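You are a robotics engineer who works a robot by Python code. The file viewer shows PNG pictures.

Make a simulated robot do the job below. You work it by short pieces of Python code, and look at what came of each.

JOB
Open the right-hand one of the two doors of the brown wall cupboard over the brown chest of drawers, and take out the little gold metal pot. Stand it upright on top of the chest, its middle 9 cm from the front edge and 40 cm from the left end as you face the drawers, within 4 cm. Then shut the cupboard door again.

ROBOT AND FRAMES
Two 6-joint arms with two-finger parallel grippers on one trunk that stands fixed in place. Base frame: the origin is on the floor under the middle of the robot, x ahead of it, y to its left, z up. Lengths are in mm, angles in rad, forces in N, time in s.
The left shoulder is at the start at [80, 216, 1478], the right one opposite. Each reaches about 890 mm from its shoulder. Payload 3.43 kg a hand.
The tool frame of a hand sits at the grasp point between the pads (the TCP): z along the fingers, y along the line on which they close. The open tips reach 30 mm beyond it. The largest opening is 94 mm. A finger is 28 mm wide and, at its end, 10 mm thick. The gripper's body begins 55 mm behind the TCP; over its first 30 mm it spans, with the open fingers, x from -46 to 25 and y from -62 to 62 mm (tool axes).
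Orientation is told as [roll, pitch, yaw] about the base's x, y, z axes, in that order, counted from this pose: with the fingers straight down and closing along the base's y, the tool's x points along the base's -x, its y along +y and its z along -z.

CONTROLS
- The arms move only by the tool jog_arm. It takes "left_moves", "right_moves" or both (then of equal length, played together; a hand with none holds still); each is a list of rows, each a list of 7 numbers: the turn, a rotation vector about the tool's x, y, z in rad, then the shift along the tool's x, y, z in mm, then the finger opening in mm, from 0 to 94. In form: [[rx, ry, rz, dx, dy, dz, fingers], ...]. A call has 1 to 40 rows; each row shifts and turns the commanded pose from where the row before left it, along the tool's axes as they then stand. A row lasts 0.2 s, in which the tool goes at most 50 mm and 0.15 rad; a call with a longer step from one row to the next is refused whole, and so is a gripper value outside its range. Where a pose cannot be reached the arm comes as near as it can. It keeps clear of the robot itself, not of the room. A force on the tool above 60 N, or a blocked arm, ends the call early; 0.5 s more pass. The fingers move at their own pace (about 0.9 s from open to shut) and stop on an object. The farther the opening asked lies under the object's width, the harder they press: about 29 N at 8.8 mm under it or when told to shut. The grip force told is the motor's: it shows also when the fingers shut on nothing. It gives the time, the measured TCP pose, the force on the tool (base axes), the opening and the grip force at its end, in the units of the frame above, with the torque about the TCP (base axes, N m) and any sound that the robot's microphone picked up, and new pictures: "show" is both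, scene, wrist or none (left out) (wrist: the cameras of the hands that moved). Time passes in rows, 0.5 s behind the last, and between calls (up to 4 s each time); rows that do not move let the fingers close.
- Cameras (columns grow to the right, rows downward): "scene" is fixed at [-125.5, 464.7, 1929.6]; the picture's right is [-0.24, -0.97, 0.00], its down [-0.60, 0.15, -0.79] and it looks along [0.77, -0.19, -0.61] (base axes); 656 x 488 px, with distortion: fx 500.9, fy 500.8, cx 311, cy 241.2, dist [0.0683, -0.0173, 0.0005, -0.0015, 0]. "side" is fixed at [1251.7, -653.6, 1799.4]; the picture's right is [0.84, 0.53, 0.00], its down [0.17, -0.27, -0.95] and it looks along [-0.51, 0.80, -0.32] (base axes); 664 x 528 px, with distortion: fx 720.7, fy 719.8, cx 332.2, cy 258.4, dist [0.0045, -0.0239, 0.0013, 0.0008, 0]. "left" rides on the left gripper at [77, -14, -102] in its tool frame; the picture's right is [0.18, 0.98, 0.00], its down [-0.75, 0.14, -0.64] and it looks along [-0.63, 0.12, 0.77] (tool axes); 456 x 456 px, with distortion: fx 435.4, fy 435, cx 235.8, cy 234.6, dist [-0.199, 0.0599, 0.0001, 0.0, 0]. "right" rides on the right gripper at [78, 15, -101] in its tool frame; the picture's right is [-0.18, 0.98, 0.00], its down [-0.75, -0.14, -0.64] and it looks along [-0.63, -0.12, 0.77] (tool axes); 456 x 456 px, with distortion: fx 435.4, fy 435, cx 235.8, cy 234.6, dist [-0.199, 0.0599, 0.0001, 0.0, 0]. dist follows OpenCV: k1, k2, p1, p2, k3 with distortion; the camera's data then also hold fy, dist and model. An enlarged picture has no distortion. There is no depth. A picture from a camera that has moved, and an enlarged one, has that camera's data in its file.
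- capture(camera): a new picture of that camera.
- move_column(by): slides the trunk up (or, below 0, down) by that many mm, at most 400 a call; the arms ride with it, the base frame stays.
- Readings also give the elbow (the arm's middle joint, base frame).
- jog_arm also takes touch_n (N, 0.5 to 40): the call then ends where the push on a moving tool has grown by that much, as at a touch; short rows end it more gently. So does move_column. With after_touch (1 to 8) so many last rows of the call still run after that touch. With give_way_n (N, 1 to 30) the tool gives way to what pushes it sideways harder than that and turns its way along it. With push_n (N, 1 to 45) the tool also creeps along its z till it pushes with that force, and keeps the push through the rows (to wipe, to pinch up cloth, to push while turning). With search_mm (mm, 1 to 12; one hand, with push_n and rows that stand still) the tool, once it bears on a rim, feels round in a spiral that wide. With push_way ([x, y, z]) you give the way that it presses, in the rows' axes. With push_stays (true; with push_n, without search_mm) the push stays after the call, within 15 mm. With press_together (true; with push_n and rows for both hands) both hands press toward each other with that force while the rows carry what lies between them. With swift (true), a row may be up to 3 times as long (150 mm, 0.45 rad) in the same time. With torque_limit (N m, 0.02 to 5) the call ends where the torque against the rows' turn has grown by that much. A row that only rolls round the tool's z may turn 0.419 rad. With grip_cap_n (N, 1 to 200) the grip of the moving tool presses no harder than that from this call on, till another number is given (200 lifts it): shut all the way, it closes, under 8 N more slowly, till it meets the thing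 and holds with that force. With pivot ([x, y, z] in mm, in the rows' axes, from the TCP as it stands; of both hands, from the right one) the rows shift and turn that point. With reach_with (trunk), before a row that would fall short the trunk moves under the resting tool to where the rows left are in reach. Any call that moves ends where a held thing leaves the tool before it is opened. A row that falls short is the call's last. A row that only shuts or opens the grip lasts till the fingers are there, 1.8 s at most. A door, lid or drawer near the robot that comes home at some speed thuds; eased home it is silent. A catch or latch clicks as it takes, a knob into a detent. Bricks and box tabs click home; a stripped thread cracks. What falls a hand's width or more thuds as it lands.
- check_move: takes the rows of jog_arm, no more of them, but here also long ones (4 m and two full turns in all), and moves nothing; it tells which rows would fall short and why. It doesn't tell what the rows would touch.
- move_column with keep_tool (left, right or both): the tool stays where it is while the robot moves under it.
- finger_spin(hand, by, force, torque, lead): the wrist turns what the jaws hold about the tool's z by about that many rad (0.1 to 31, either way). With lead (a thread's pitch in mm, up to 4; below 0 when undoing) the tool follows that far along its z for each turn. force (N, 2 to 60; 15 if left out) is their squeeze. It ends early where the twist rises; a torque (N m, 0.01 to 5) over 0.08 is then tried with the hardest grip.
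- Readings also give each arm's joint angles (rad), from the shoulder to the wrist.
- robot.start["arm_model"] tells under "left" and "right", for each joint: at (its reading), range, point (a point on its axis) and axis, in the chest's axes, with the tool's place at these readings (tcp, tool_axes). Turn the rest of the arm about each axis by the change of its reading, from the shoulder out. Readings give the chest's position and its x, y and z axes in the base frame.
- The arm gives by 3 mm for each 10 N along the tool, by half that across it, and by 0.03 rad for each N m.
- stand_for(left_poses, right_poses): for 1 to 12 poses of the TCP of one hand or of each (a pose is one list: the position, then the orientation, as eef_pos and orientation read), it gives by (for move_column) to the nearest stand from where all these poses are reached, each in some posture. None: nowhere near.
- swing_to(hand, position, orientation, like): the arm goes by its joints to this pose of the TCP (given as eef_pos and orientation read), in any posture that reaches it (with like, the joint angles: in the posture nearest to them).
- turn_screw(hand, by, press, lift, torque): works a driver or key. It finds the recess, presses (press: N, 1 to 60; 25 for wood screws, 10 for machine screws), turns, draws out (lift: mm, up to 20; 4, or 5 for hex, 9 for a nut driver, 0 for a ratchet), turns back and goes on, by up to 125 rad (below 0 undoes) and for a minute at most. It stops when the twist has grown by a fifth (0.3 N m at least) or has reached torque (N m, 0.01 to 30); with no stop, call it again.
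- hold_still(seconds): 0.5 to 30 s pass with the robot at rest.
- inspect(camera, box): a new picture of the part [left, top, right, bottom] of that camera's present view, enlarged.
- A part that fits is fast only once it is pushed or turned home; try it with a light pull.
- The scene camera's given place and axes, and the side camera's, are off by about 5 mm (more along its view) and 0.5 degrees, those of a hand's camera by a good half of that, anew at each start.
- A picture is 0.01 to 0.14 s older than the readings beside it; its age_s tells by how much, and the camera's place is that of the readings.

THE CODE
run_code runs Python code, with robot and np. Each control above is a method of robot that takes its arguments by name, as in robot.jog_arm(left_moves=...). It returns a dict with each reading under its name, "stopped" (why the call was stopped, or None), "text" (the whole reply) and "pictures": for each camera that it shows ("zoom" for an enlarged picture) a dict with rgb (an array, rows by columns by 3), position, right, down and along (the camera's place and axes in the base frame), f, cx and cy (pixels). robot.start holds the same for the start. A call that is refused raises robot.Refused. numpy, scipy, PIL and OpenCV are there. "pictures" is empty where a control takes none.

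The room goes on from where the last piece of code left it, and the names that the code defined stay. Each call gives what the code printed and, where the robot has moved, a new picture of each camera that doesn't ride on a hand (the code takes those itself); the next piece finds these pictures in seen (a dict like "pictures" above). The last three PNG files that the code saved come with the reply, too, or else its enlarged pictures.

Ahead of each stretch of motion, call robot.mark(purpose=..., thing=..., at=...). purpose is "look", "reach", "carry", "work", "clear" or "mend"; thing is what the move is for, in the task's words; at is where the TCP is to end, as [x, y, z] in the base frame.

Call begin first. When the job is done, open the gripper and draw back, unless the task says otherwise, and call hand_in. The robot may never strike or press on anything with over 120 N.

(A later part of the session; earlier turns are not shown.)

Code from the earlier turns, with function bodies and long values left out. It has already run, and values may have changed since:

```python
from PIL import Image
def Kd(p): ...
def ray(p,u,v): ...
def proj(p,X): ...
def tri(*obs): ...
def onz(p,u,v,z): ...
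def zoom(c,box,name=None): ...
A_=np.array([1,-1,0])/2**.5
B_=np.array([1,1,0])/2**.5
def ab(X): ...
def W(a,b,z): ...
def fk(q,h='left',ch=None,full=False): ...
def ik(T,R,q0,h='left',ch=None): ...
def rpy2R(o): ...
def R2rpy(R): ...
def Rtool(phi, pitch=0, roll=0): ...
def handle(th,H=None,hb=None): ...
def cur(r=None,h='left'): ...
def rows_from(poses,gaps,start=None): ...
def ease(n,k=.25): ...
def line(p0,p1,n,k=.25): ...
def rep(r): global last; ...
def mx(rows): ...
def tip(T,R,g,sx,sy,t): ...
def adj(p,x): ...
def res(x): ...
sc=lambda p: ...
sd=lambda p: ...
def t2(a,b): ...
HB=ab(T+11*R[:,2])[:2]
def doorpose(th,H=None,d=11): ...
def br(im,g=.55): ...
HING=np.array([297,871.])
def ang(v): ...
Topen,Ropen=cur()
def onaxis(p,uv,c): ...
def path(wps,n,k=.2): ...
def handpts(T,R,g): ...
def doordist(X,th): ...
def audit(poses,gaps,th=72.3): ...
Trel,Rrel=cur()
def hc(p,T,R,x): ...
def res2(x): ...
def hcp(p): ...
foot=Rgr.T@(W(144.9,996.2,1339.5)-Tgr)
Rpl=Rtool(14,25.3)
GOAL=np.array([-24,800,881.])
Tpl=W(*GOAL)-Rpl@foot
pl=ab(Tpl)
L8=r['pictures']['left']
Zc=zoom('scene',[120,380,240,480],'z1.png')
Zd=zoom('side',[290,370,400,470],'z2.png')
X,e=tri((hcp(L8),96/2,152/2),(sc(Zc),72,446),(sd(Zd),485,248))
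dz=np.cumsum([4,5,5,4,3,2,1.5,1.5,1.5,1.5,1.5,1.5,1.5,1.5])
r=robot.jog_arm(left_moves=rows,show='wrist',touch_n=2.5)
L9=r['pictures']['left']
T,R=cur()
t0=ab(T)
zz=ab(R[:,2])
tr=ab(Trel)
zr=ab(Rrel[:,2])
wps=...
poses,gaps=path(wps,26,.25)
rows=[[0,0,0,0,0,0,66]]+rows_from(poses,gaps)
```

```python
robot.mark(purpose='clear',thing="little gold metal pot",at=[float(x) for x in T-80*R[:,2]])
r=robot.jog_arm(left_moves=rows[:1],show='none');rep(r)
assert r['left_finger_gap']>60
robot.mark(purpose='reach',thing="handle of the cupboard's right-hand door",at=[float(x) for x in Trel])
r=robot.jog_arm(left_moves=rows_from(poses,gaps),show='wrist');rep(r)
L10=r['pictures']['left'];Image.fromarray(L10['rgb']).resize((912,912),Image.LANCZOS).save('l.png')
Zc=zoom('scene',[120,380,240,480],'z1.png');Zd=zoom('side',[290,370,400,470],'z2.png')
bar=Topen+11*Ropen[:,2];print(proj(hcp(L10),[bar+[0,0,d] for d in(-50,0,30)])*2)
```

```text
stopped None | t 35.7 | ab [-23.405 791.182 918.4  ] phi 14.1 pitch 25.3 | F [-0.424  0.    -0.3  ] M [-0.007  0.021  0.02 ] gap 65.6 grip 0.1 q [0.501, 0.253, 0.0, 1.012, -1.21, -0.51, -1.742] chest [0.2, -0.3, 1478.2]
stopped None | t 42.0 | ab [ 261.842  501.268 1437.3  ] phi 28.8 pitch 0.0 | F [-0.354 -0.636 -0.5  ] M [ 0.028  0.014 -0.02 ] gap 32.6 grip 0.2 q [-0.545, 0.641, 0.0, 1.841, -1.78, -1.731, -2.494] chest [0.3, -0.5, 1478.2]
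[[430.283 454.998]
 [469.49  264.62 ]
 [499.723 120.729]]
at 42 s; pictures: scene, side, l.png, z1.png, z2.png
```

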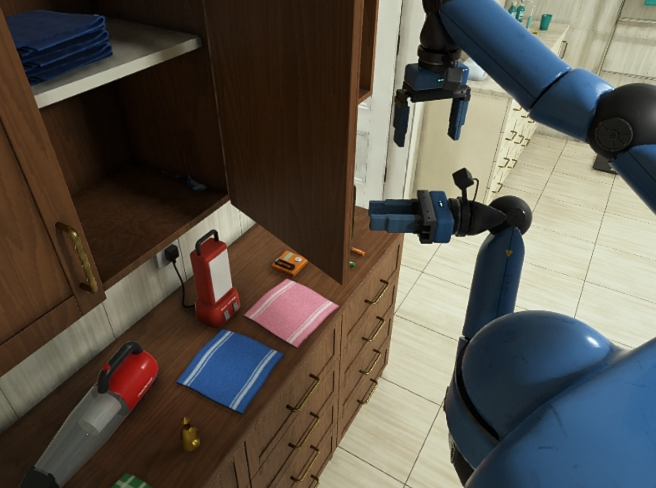

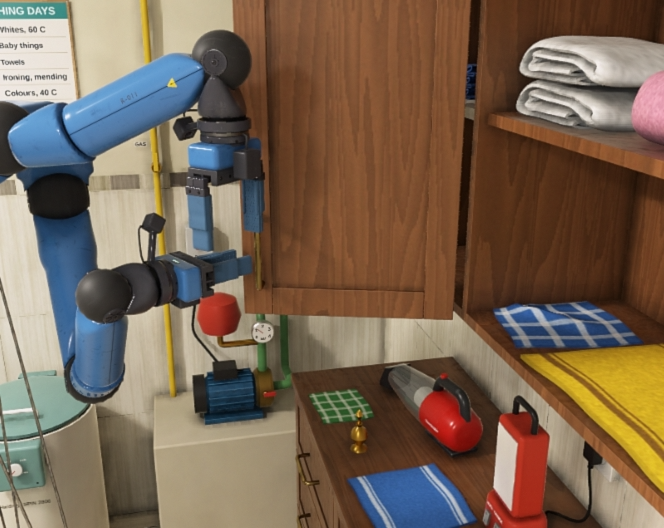

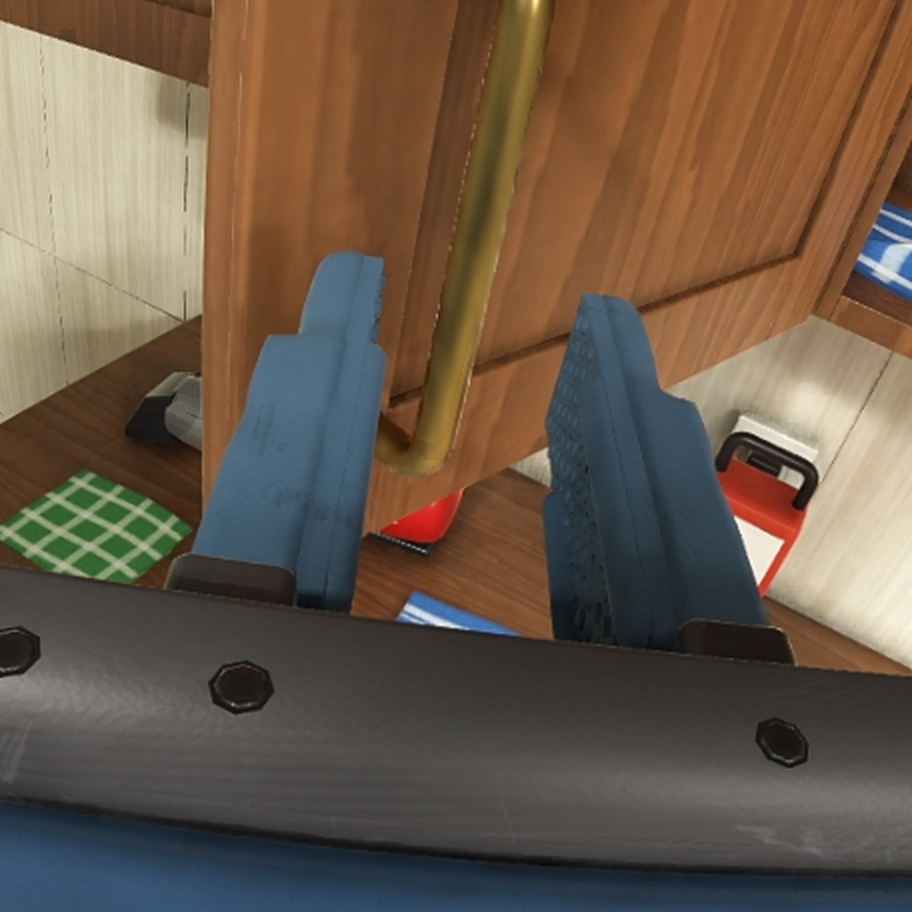

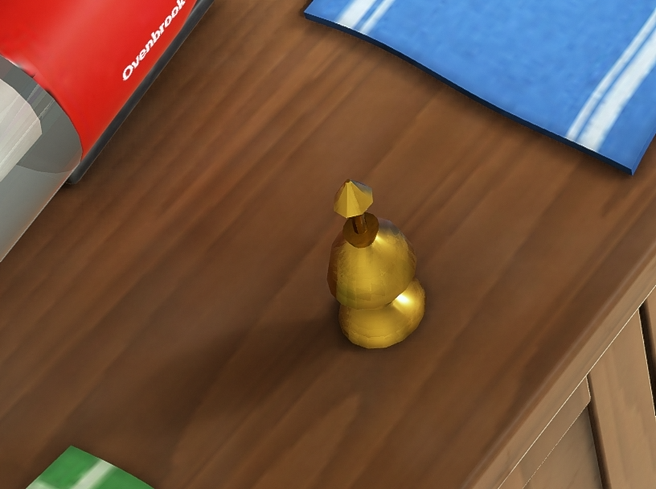

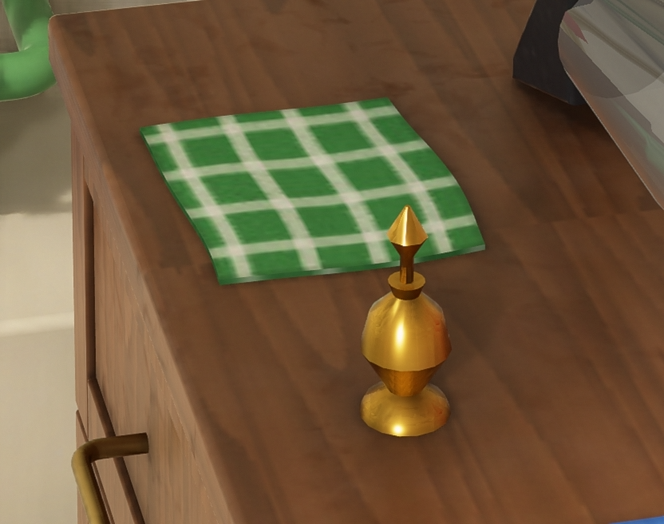

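```python
Tg2=Topen+Ropen[:,2]*1.0
rows=rows_from(line(cur(),(Tg2,Rtool(28.5)),5),[32,29,26,26,22])+[[0,0,0,0,0,0,0]]*2
r=robot.jog_arm(left_moves=rows,show='none');rep(r)
assert 7<r['left_finger_gap']<13 and r['stopped'] is None and r['left_grasp_force']>10
T,R=cur();bar=ab(T+11*R[:,2])[:2];th0=(ang(bar-HING)-ang(HB-HING))%360;print(th0,np.linalg.norm(bar-HING))
ths=th0+(3-th0)*ease(20,.25)
rows=rows_from([doorpose(t) for t in ths],0);print(mx(rows))
robot.mark(purpose='work',thing="the cupboard's right-hand door",at=[float(x) for x in doorpose(0)[0]])
r=robot.jog_arm(left_moves=rows,show='wrist');rep(r);print(ab(doorpose(3)[0]))
L11=r['pictures']['left'];Image.fromarray(L11['rgb']).resize((912,912),Image.LANCZOS).save('l.png')
zoom('side',[300,160,420,260],'z1.png');
```

```text
stopped None | t 45.5 | ab [ 236.81  544.26 1435.  ] phi 28.3 pitch 0.1 | F [ 1.768  2.192 -0.8  ] M [ 0.184 -0.269 -0.07 ] gap 10.0 grip 17.9 q [-0.443, 0.613, 0.0, 1.897, -1.695, -1.663, -2.51] chest [1.3, 1.6, 1478.1]
72.30232965960073 323.7323973584678
(20, np.float64(0.02232007231453701), np.float64(24.06472087949615))
stopped None | t 49.8 | ab [ -21.85   808.152 1441.   ] phi 7.7 pitch 0.2 | F [ 3.253  0.566 -4.2  ] M [-0.078 -0.049 -0.09 ] gap 10.0 grip 19.6 q [0.532, 0.536, 0.0, 2.084, -0.442, -1.093, -2.929] chest [1.5, 1.5, 1478.1]
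[ -21.604  809.166 1437.6  ]
at 50 s; pictures: scene, side, l.png, z1.png
```

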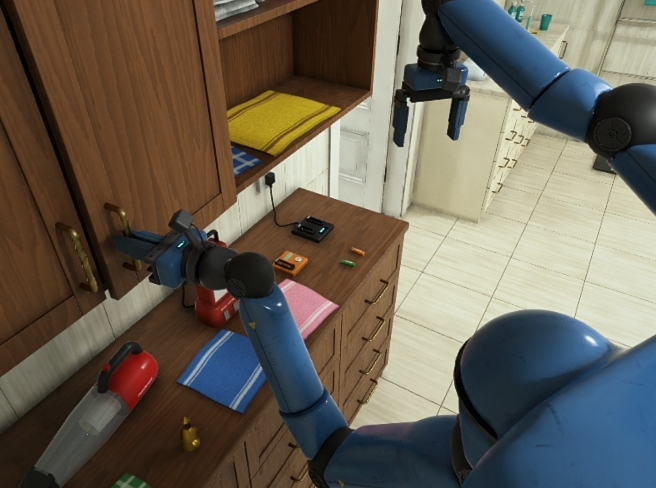

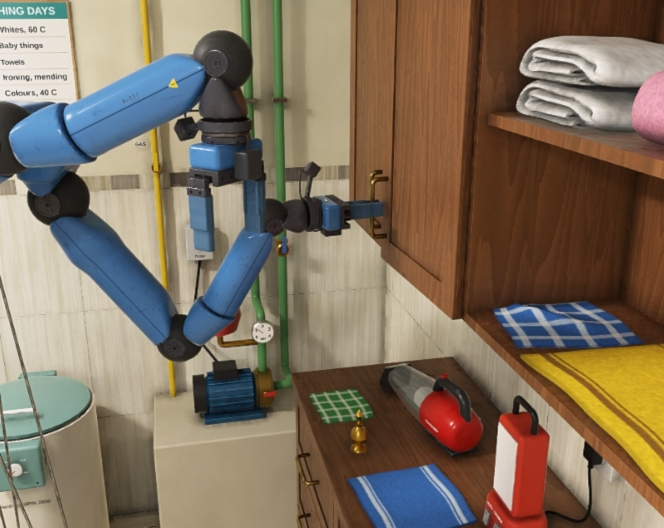

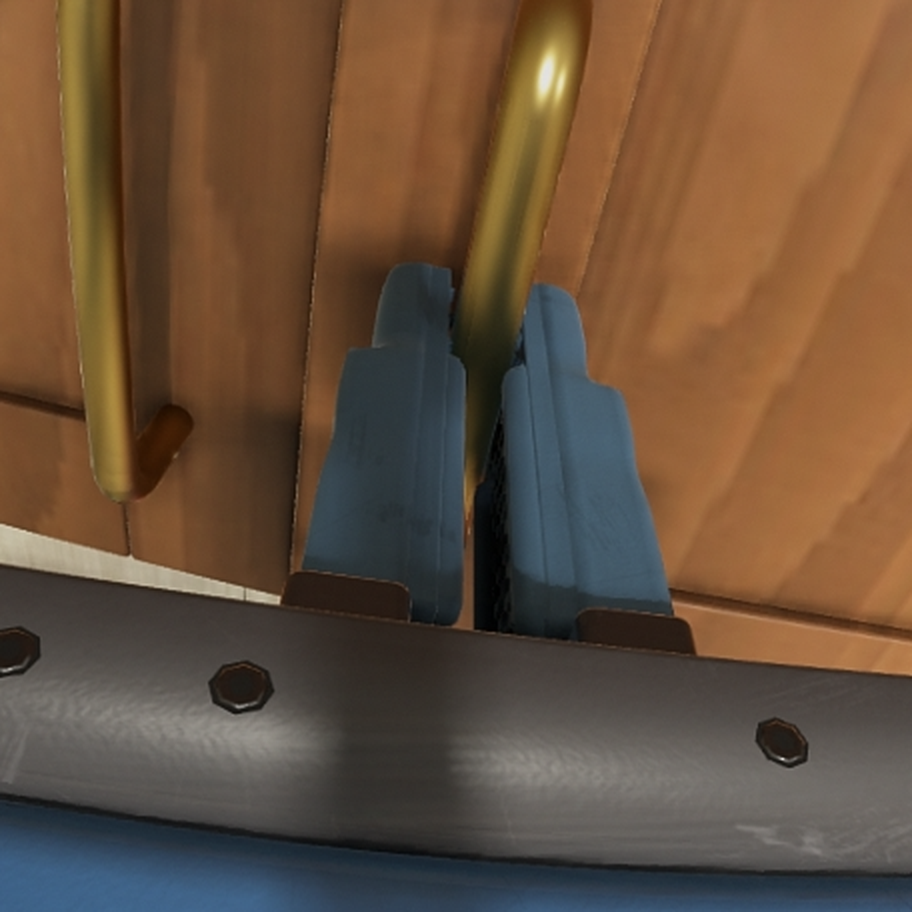

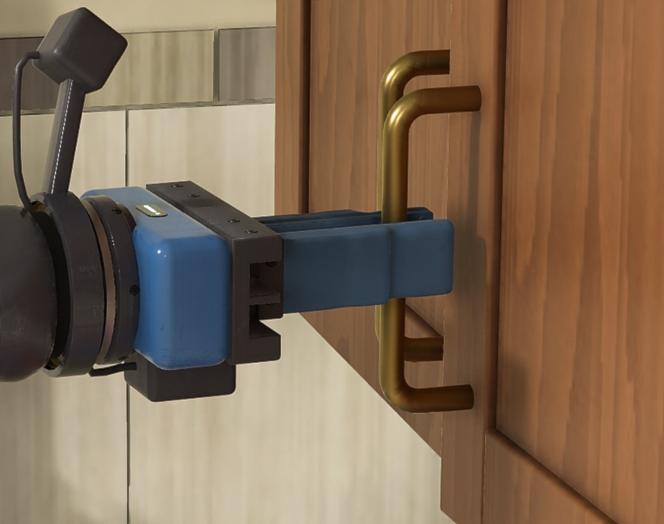

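```python
T,R=cur()
db=np.cumsum([4,4,4,3,2,2,1.5,1.5,1.5])
rows=rows_from([(T+d*B_-0.08*d*A_-[0,0,min(d*.1,1.2)],R) for d in db],0)
r=robot.jog_arm(left_moves=rows,show='wrist',touch_n=7);rep(r);print([l for l in r['text'].split('\n') if not l.startswith(('left_','right_'))])
Z1e=zoom('scene',[30,180,170,320],'z1.png');Z2e=zoom('side',[335,150,435,250],'z2.png')
```

```text
stopped stopped in row 9 (left hand): the force on the tool changed by as much as was asked; the commanded pose now lies on the row's line, as far along as the tool got | t 52.3 | ab [ -22.769  825.901 1440.6  ] phi 8.0 pitch 0.1 | F [ 0.354 -3.323 -3.9  ] M [ 0.021 -0.021  0.03 ] gap 10.0 grip 19.4 q [0.546, 0.567, 0.0, 2.012, -0.438, -1.058, -2.916] chest [-0.2, -0.0, 1478.2]
heard click
['clock: 52.3', "left joints allow a turn about the tool's z of: [0.0, -5.934]", 'trunk travel left (down, up): [-809.0, 31.0]', 'chest position: [-0.2, -0.0, 1478.2]', 'chest axes: [[1.0, 0.0, -0.0001], [0.0, 1.0, 0.0002], [0.0001, -0.0002, 1.0]]', 'heard: click', "stopped in row 9 (left hand): the force on the tool changed by as much as was asked; the commanded pose now lies on the row's line, as far along as the tool got"]
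at 52 s; pictures: scene, side, z1.png, z2.png
```

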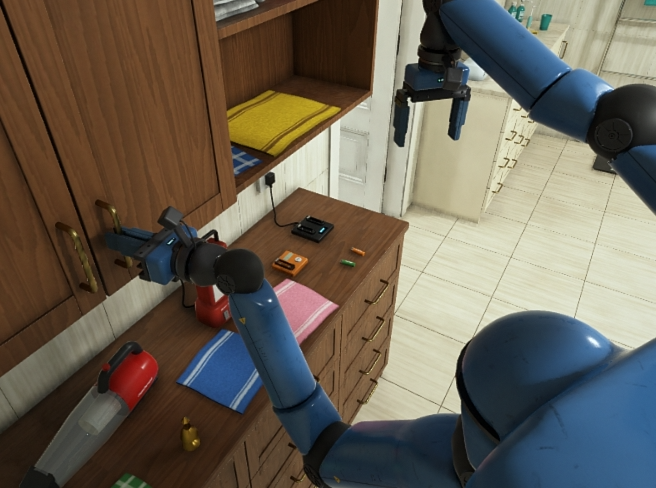

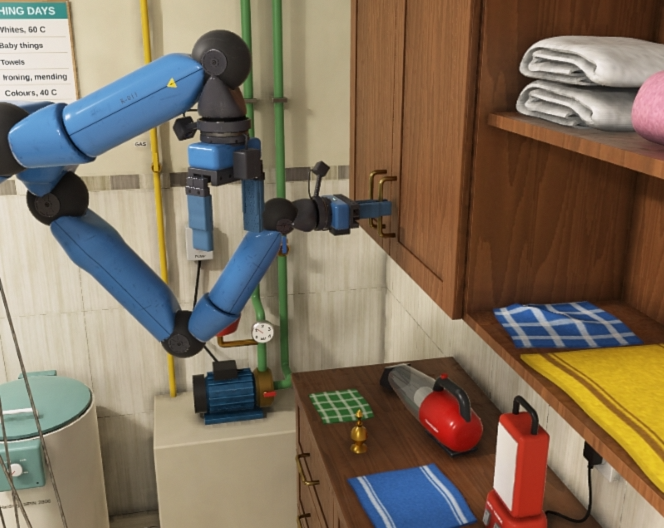

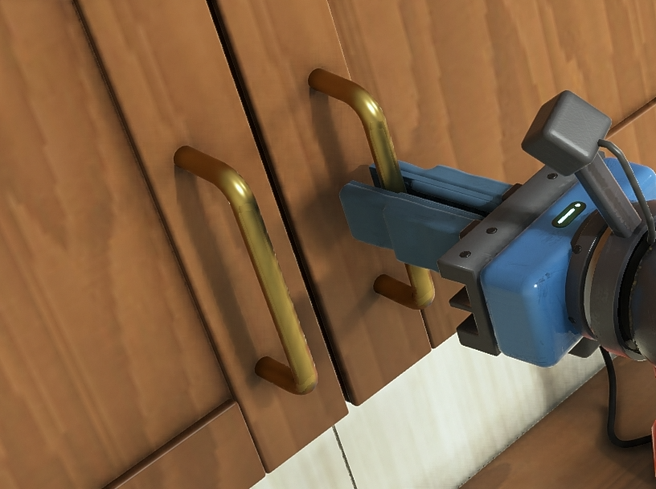

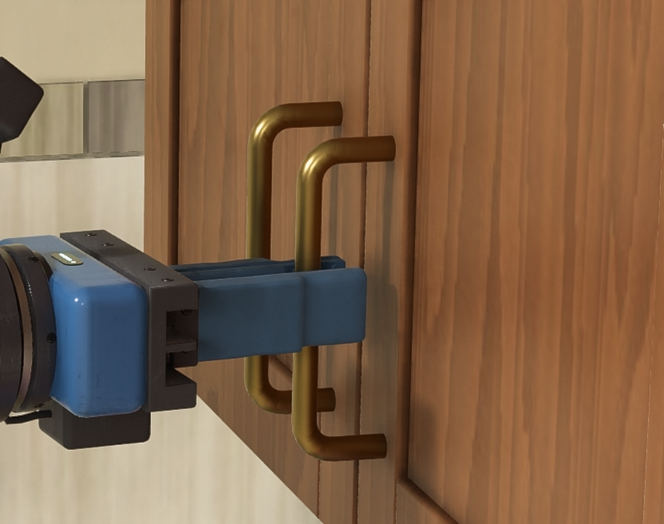

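```python
T,R=cur();Te=T-120*R[:,2]
rows=[[0,0,0,0,0,0,40]]+rows_from(line((T,R),(Te,R),7),[40,40,40,55,70,85,94])
c=robot.check_move(left_moves=rows)['text'];assert 'every row' in c,c
robot.mark(purpose='clear',thing="handle of the cupboard's right-hand door",at=[float(x) for x in Te])
r=robot.jog_arm(left_moves=rows,show='none');rep(r)
Z2e=zoom('side',[335,150,435,250],'z1.png');Zc=zoom('scene',[120,380,240,480],'z2.png');Zd=zoom('side',[290,370,400,470],'z3.png')
pt,e=t2((Zc,349,180),(Zd,408,206));fl=ab(onz(sd(Zd),50,15,880.3));fe=ab(onz(sc(Zc),580,372,880.3))
print('pot tip',pt,e,'from left end',pt[0]-fl[0],'from front',pt[1]-fl[1],pt[1]-fe[1])
```

```text
stopped None | t 55.6 | ab [  -6.93   708.945 1438.3  ] phi 7.9 pitch -0.2 | F [0.354 0.071 0.5  ] M [-0.028 -0.028 -0.04 ] gap 94.3 grip 0.0 q [0.41, 0.384, 0.0, 2.389, -0.541, -1.248, -2.96] chest [-0.0, 0.5, 1478.2]
pot tip [-23.845 798.498 980.728] [0.2, 0.2] from left end 400.1685689621153 from front 87.23437992743277 96.92975639042731
at 56 s; pictures: scene, side, z1.png, z2.png, z3.png
```

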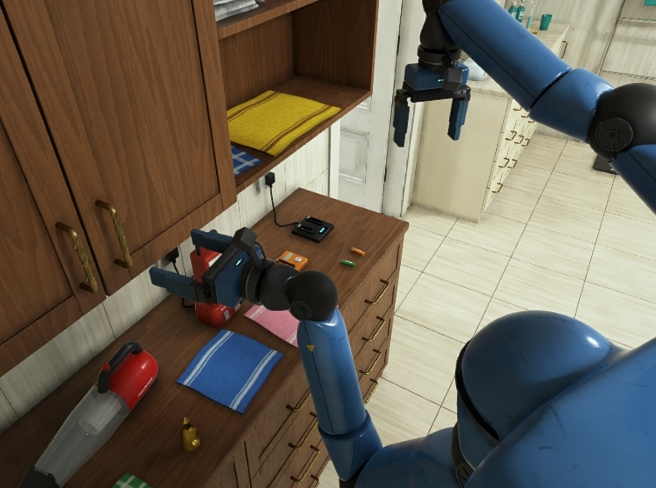

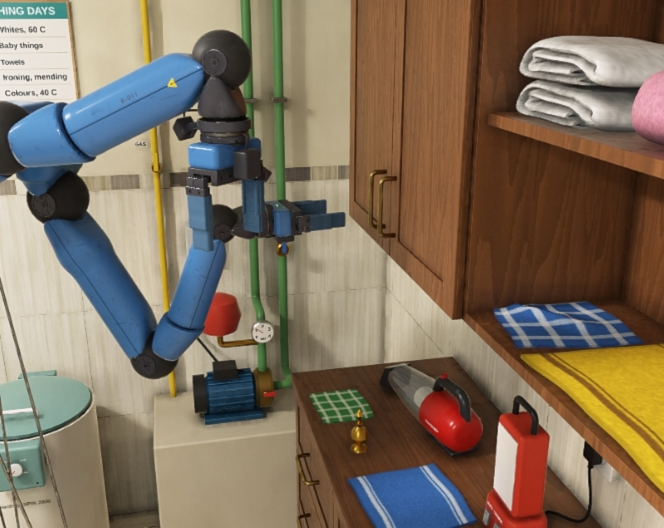

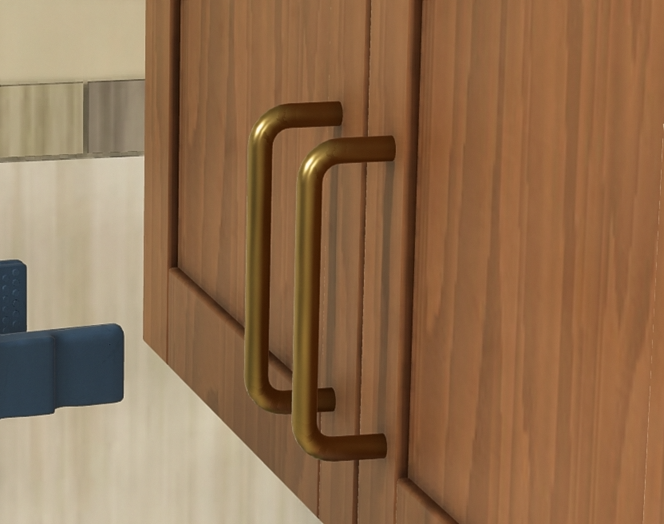

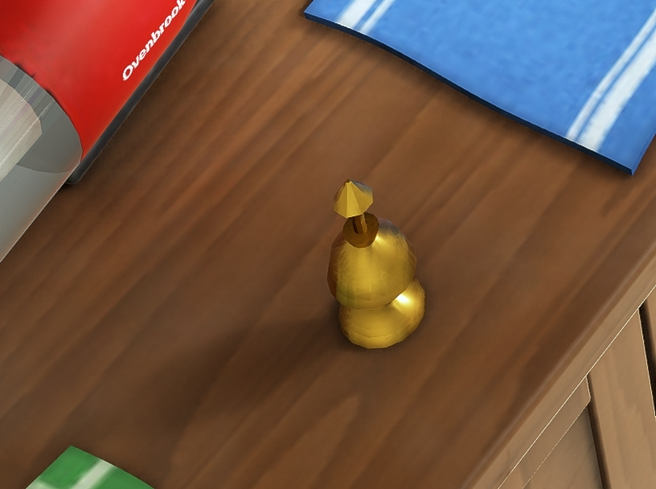

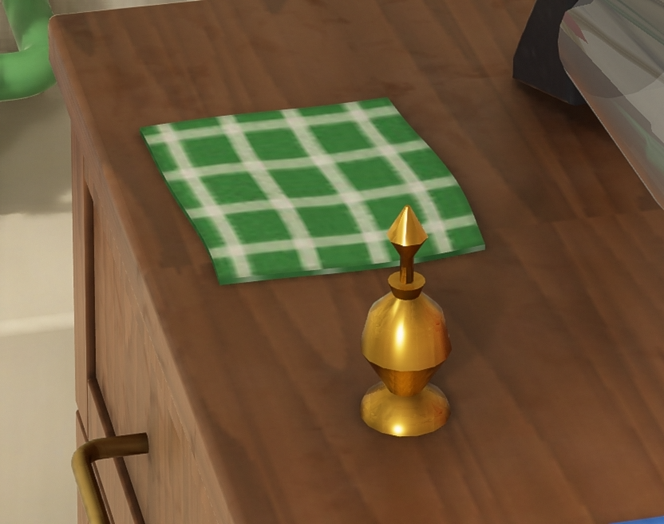

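Request:
hand_in()

```text
Handed in.
```

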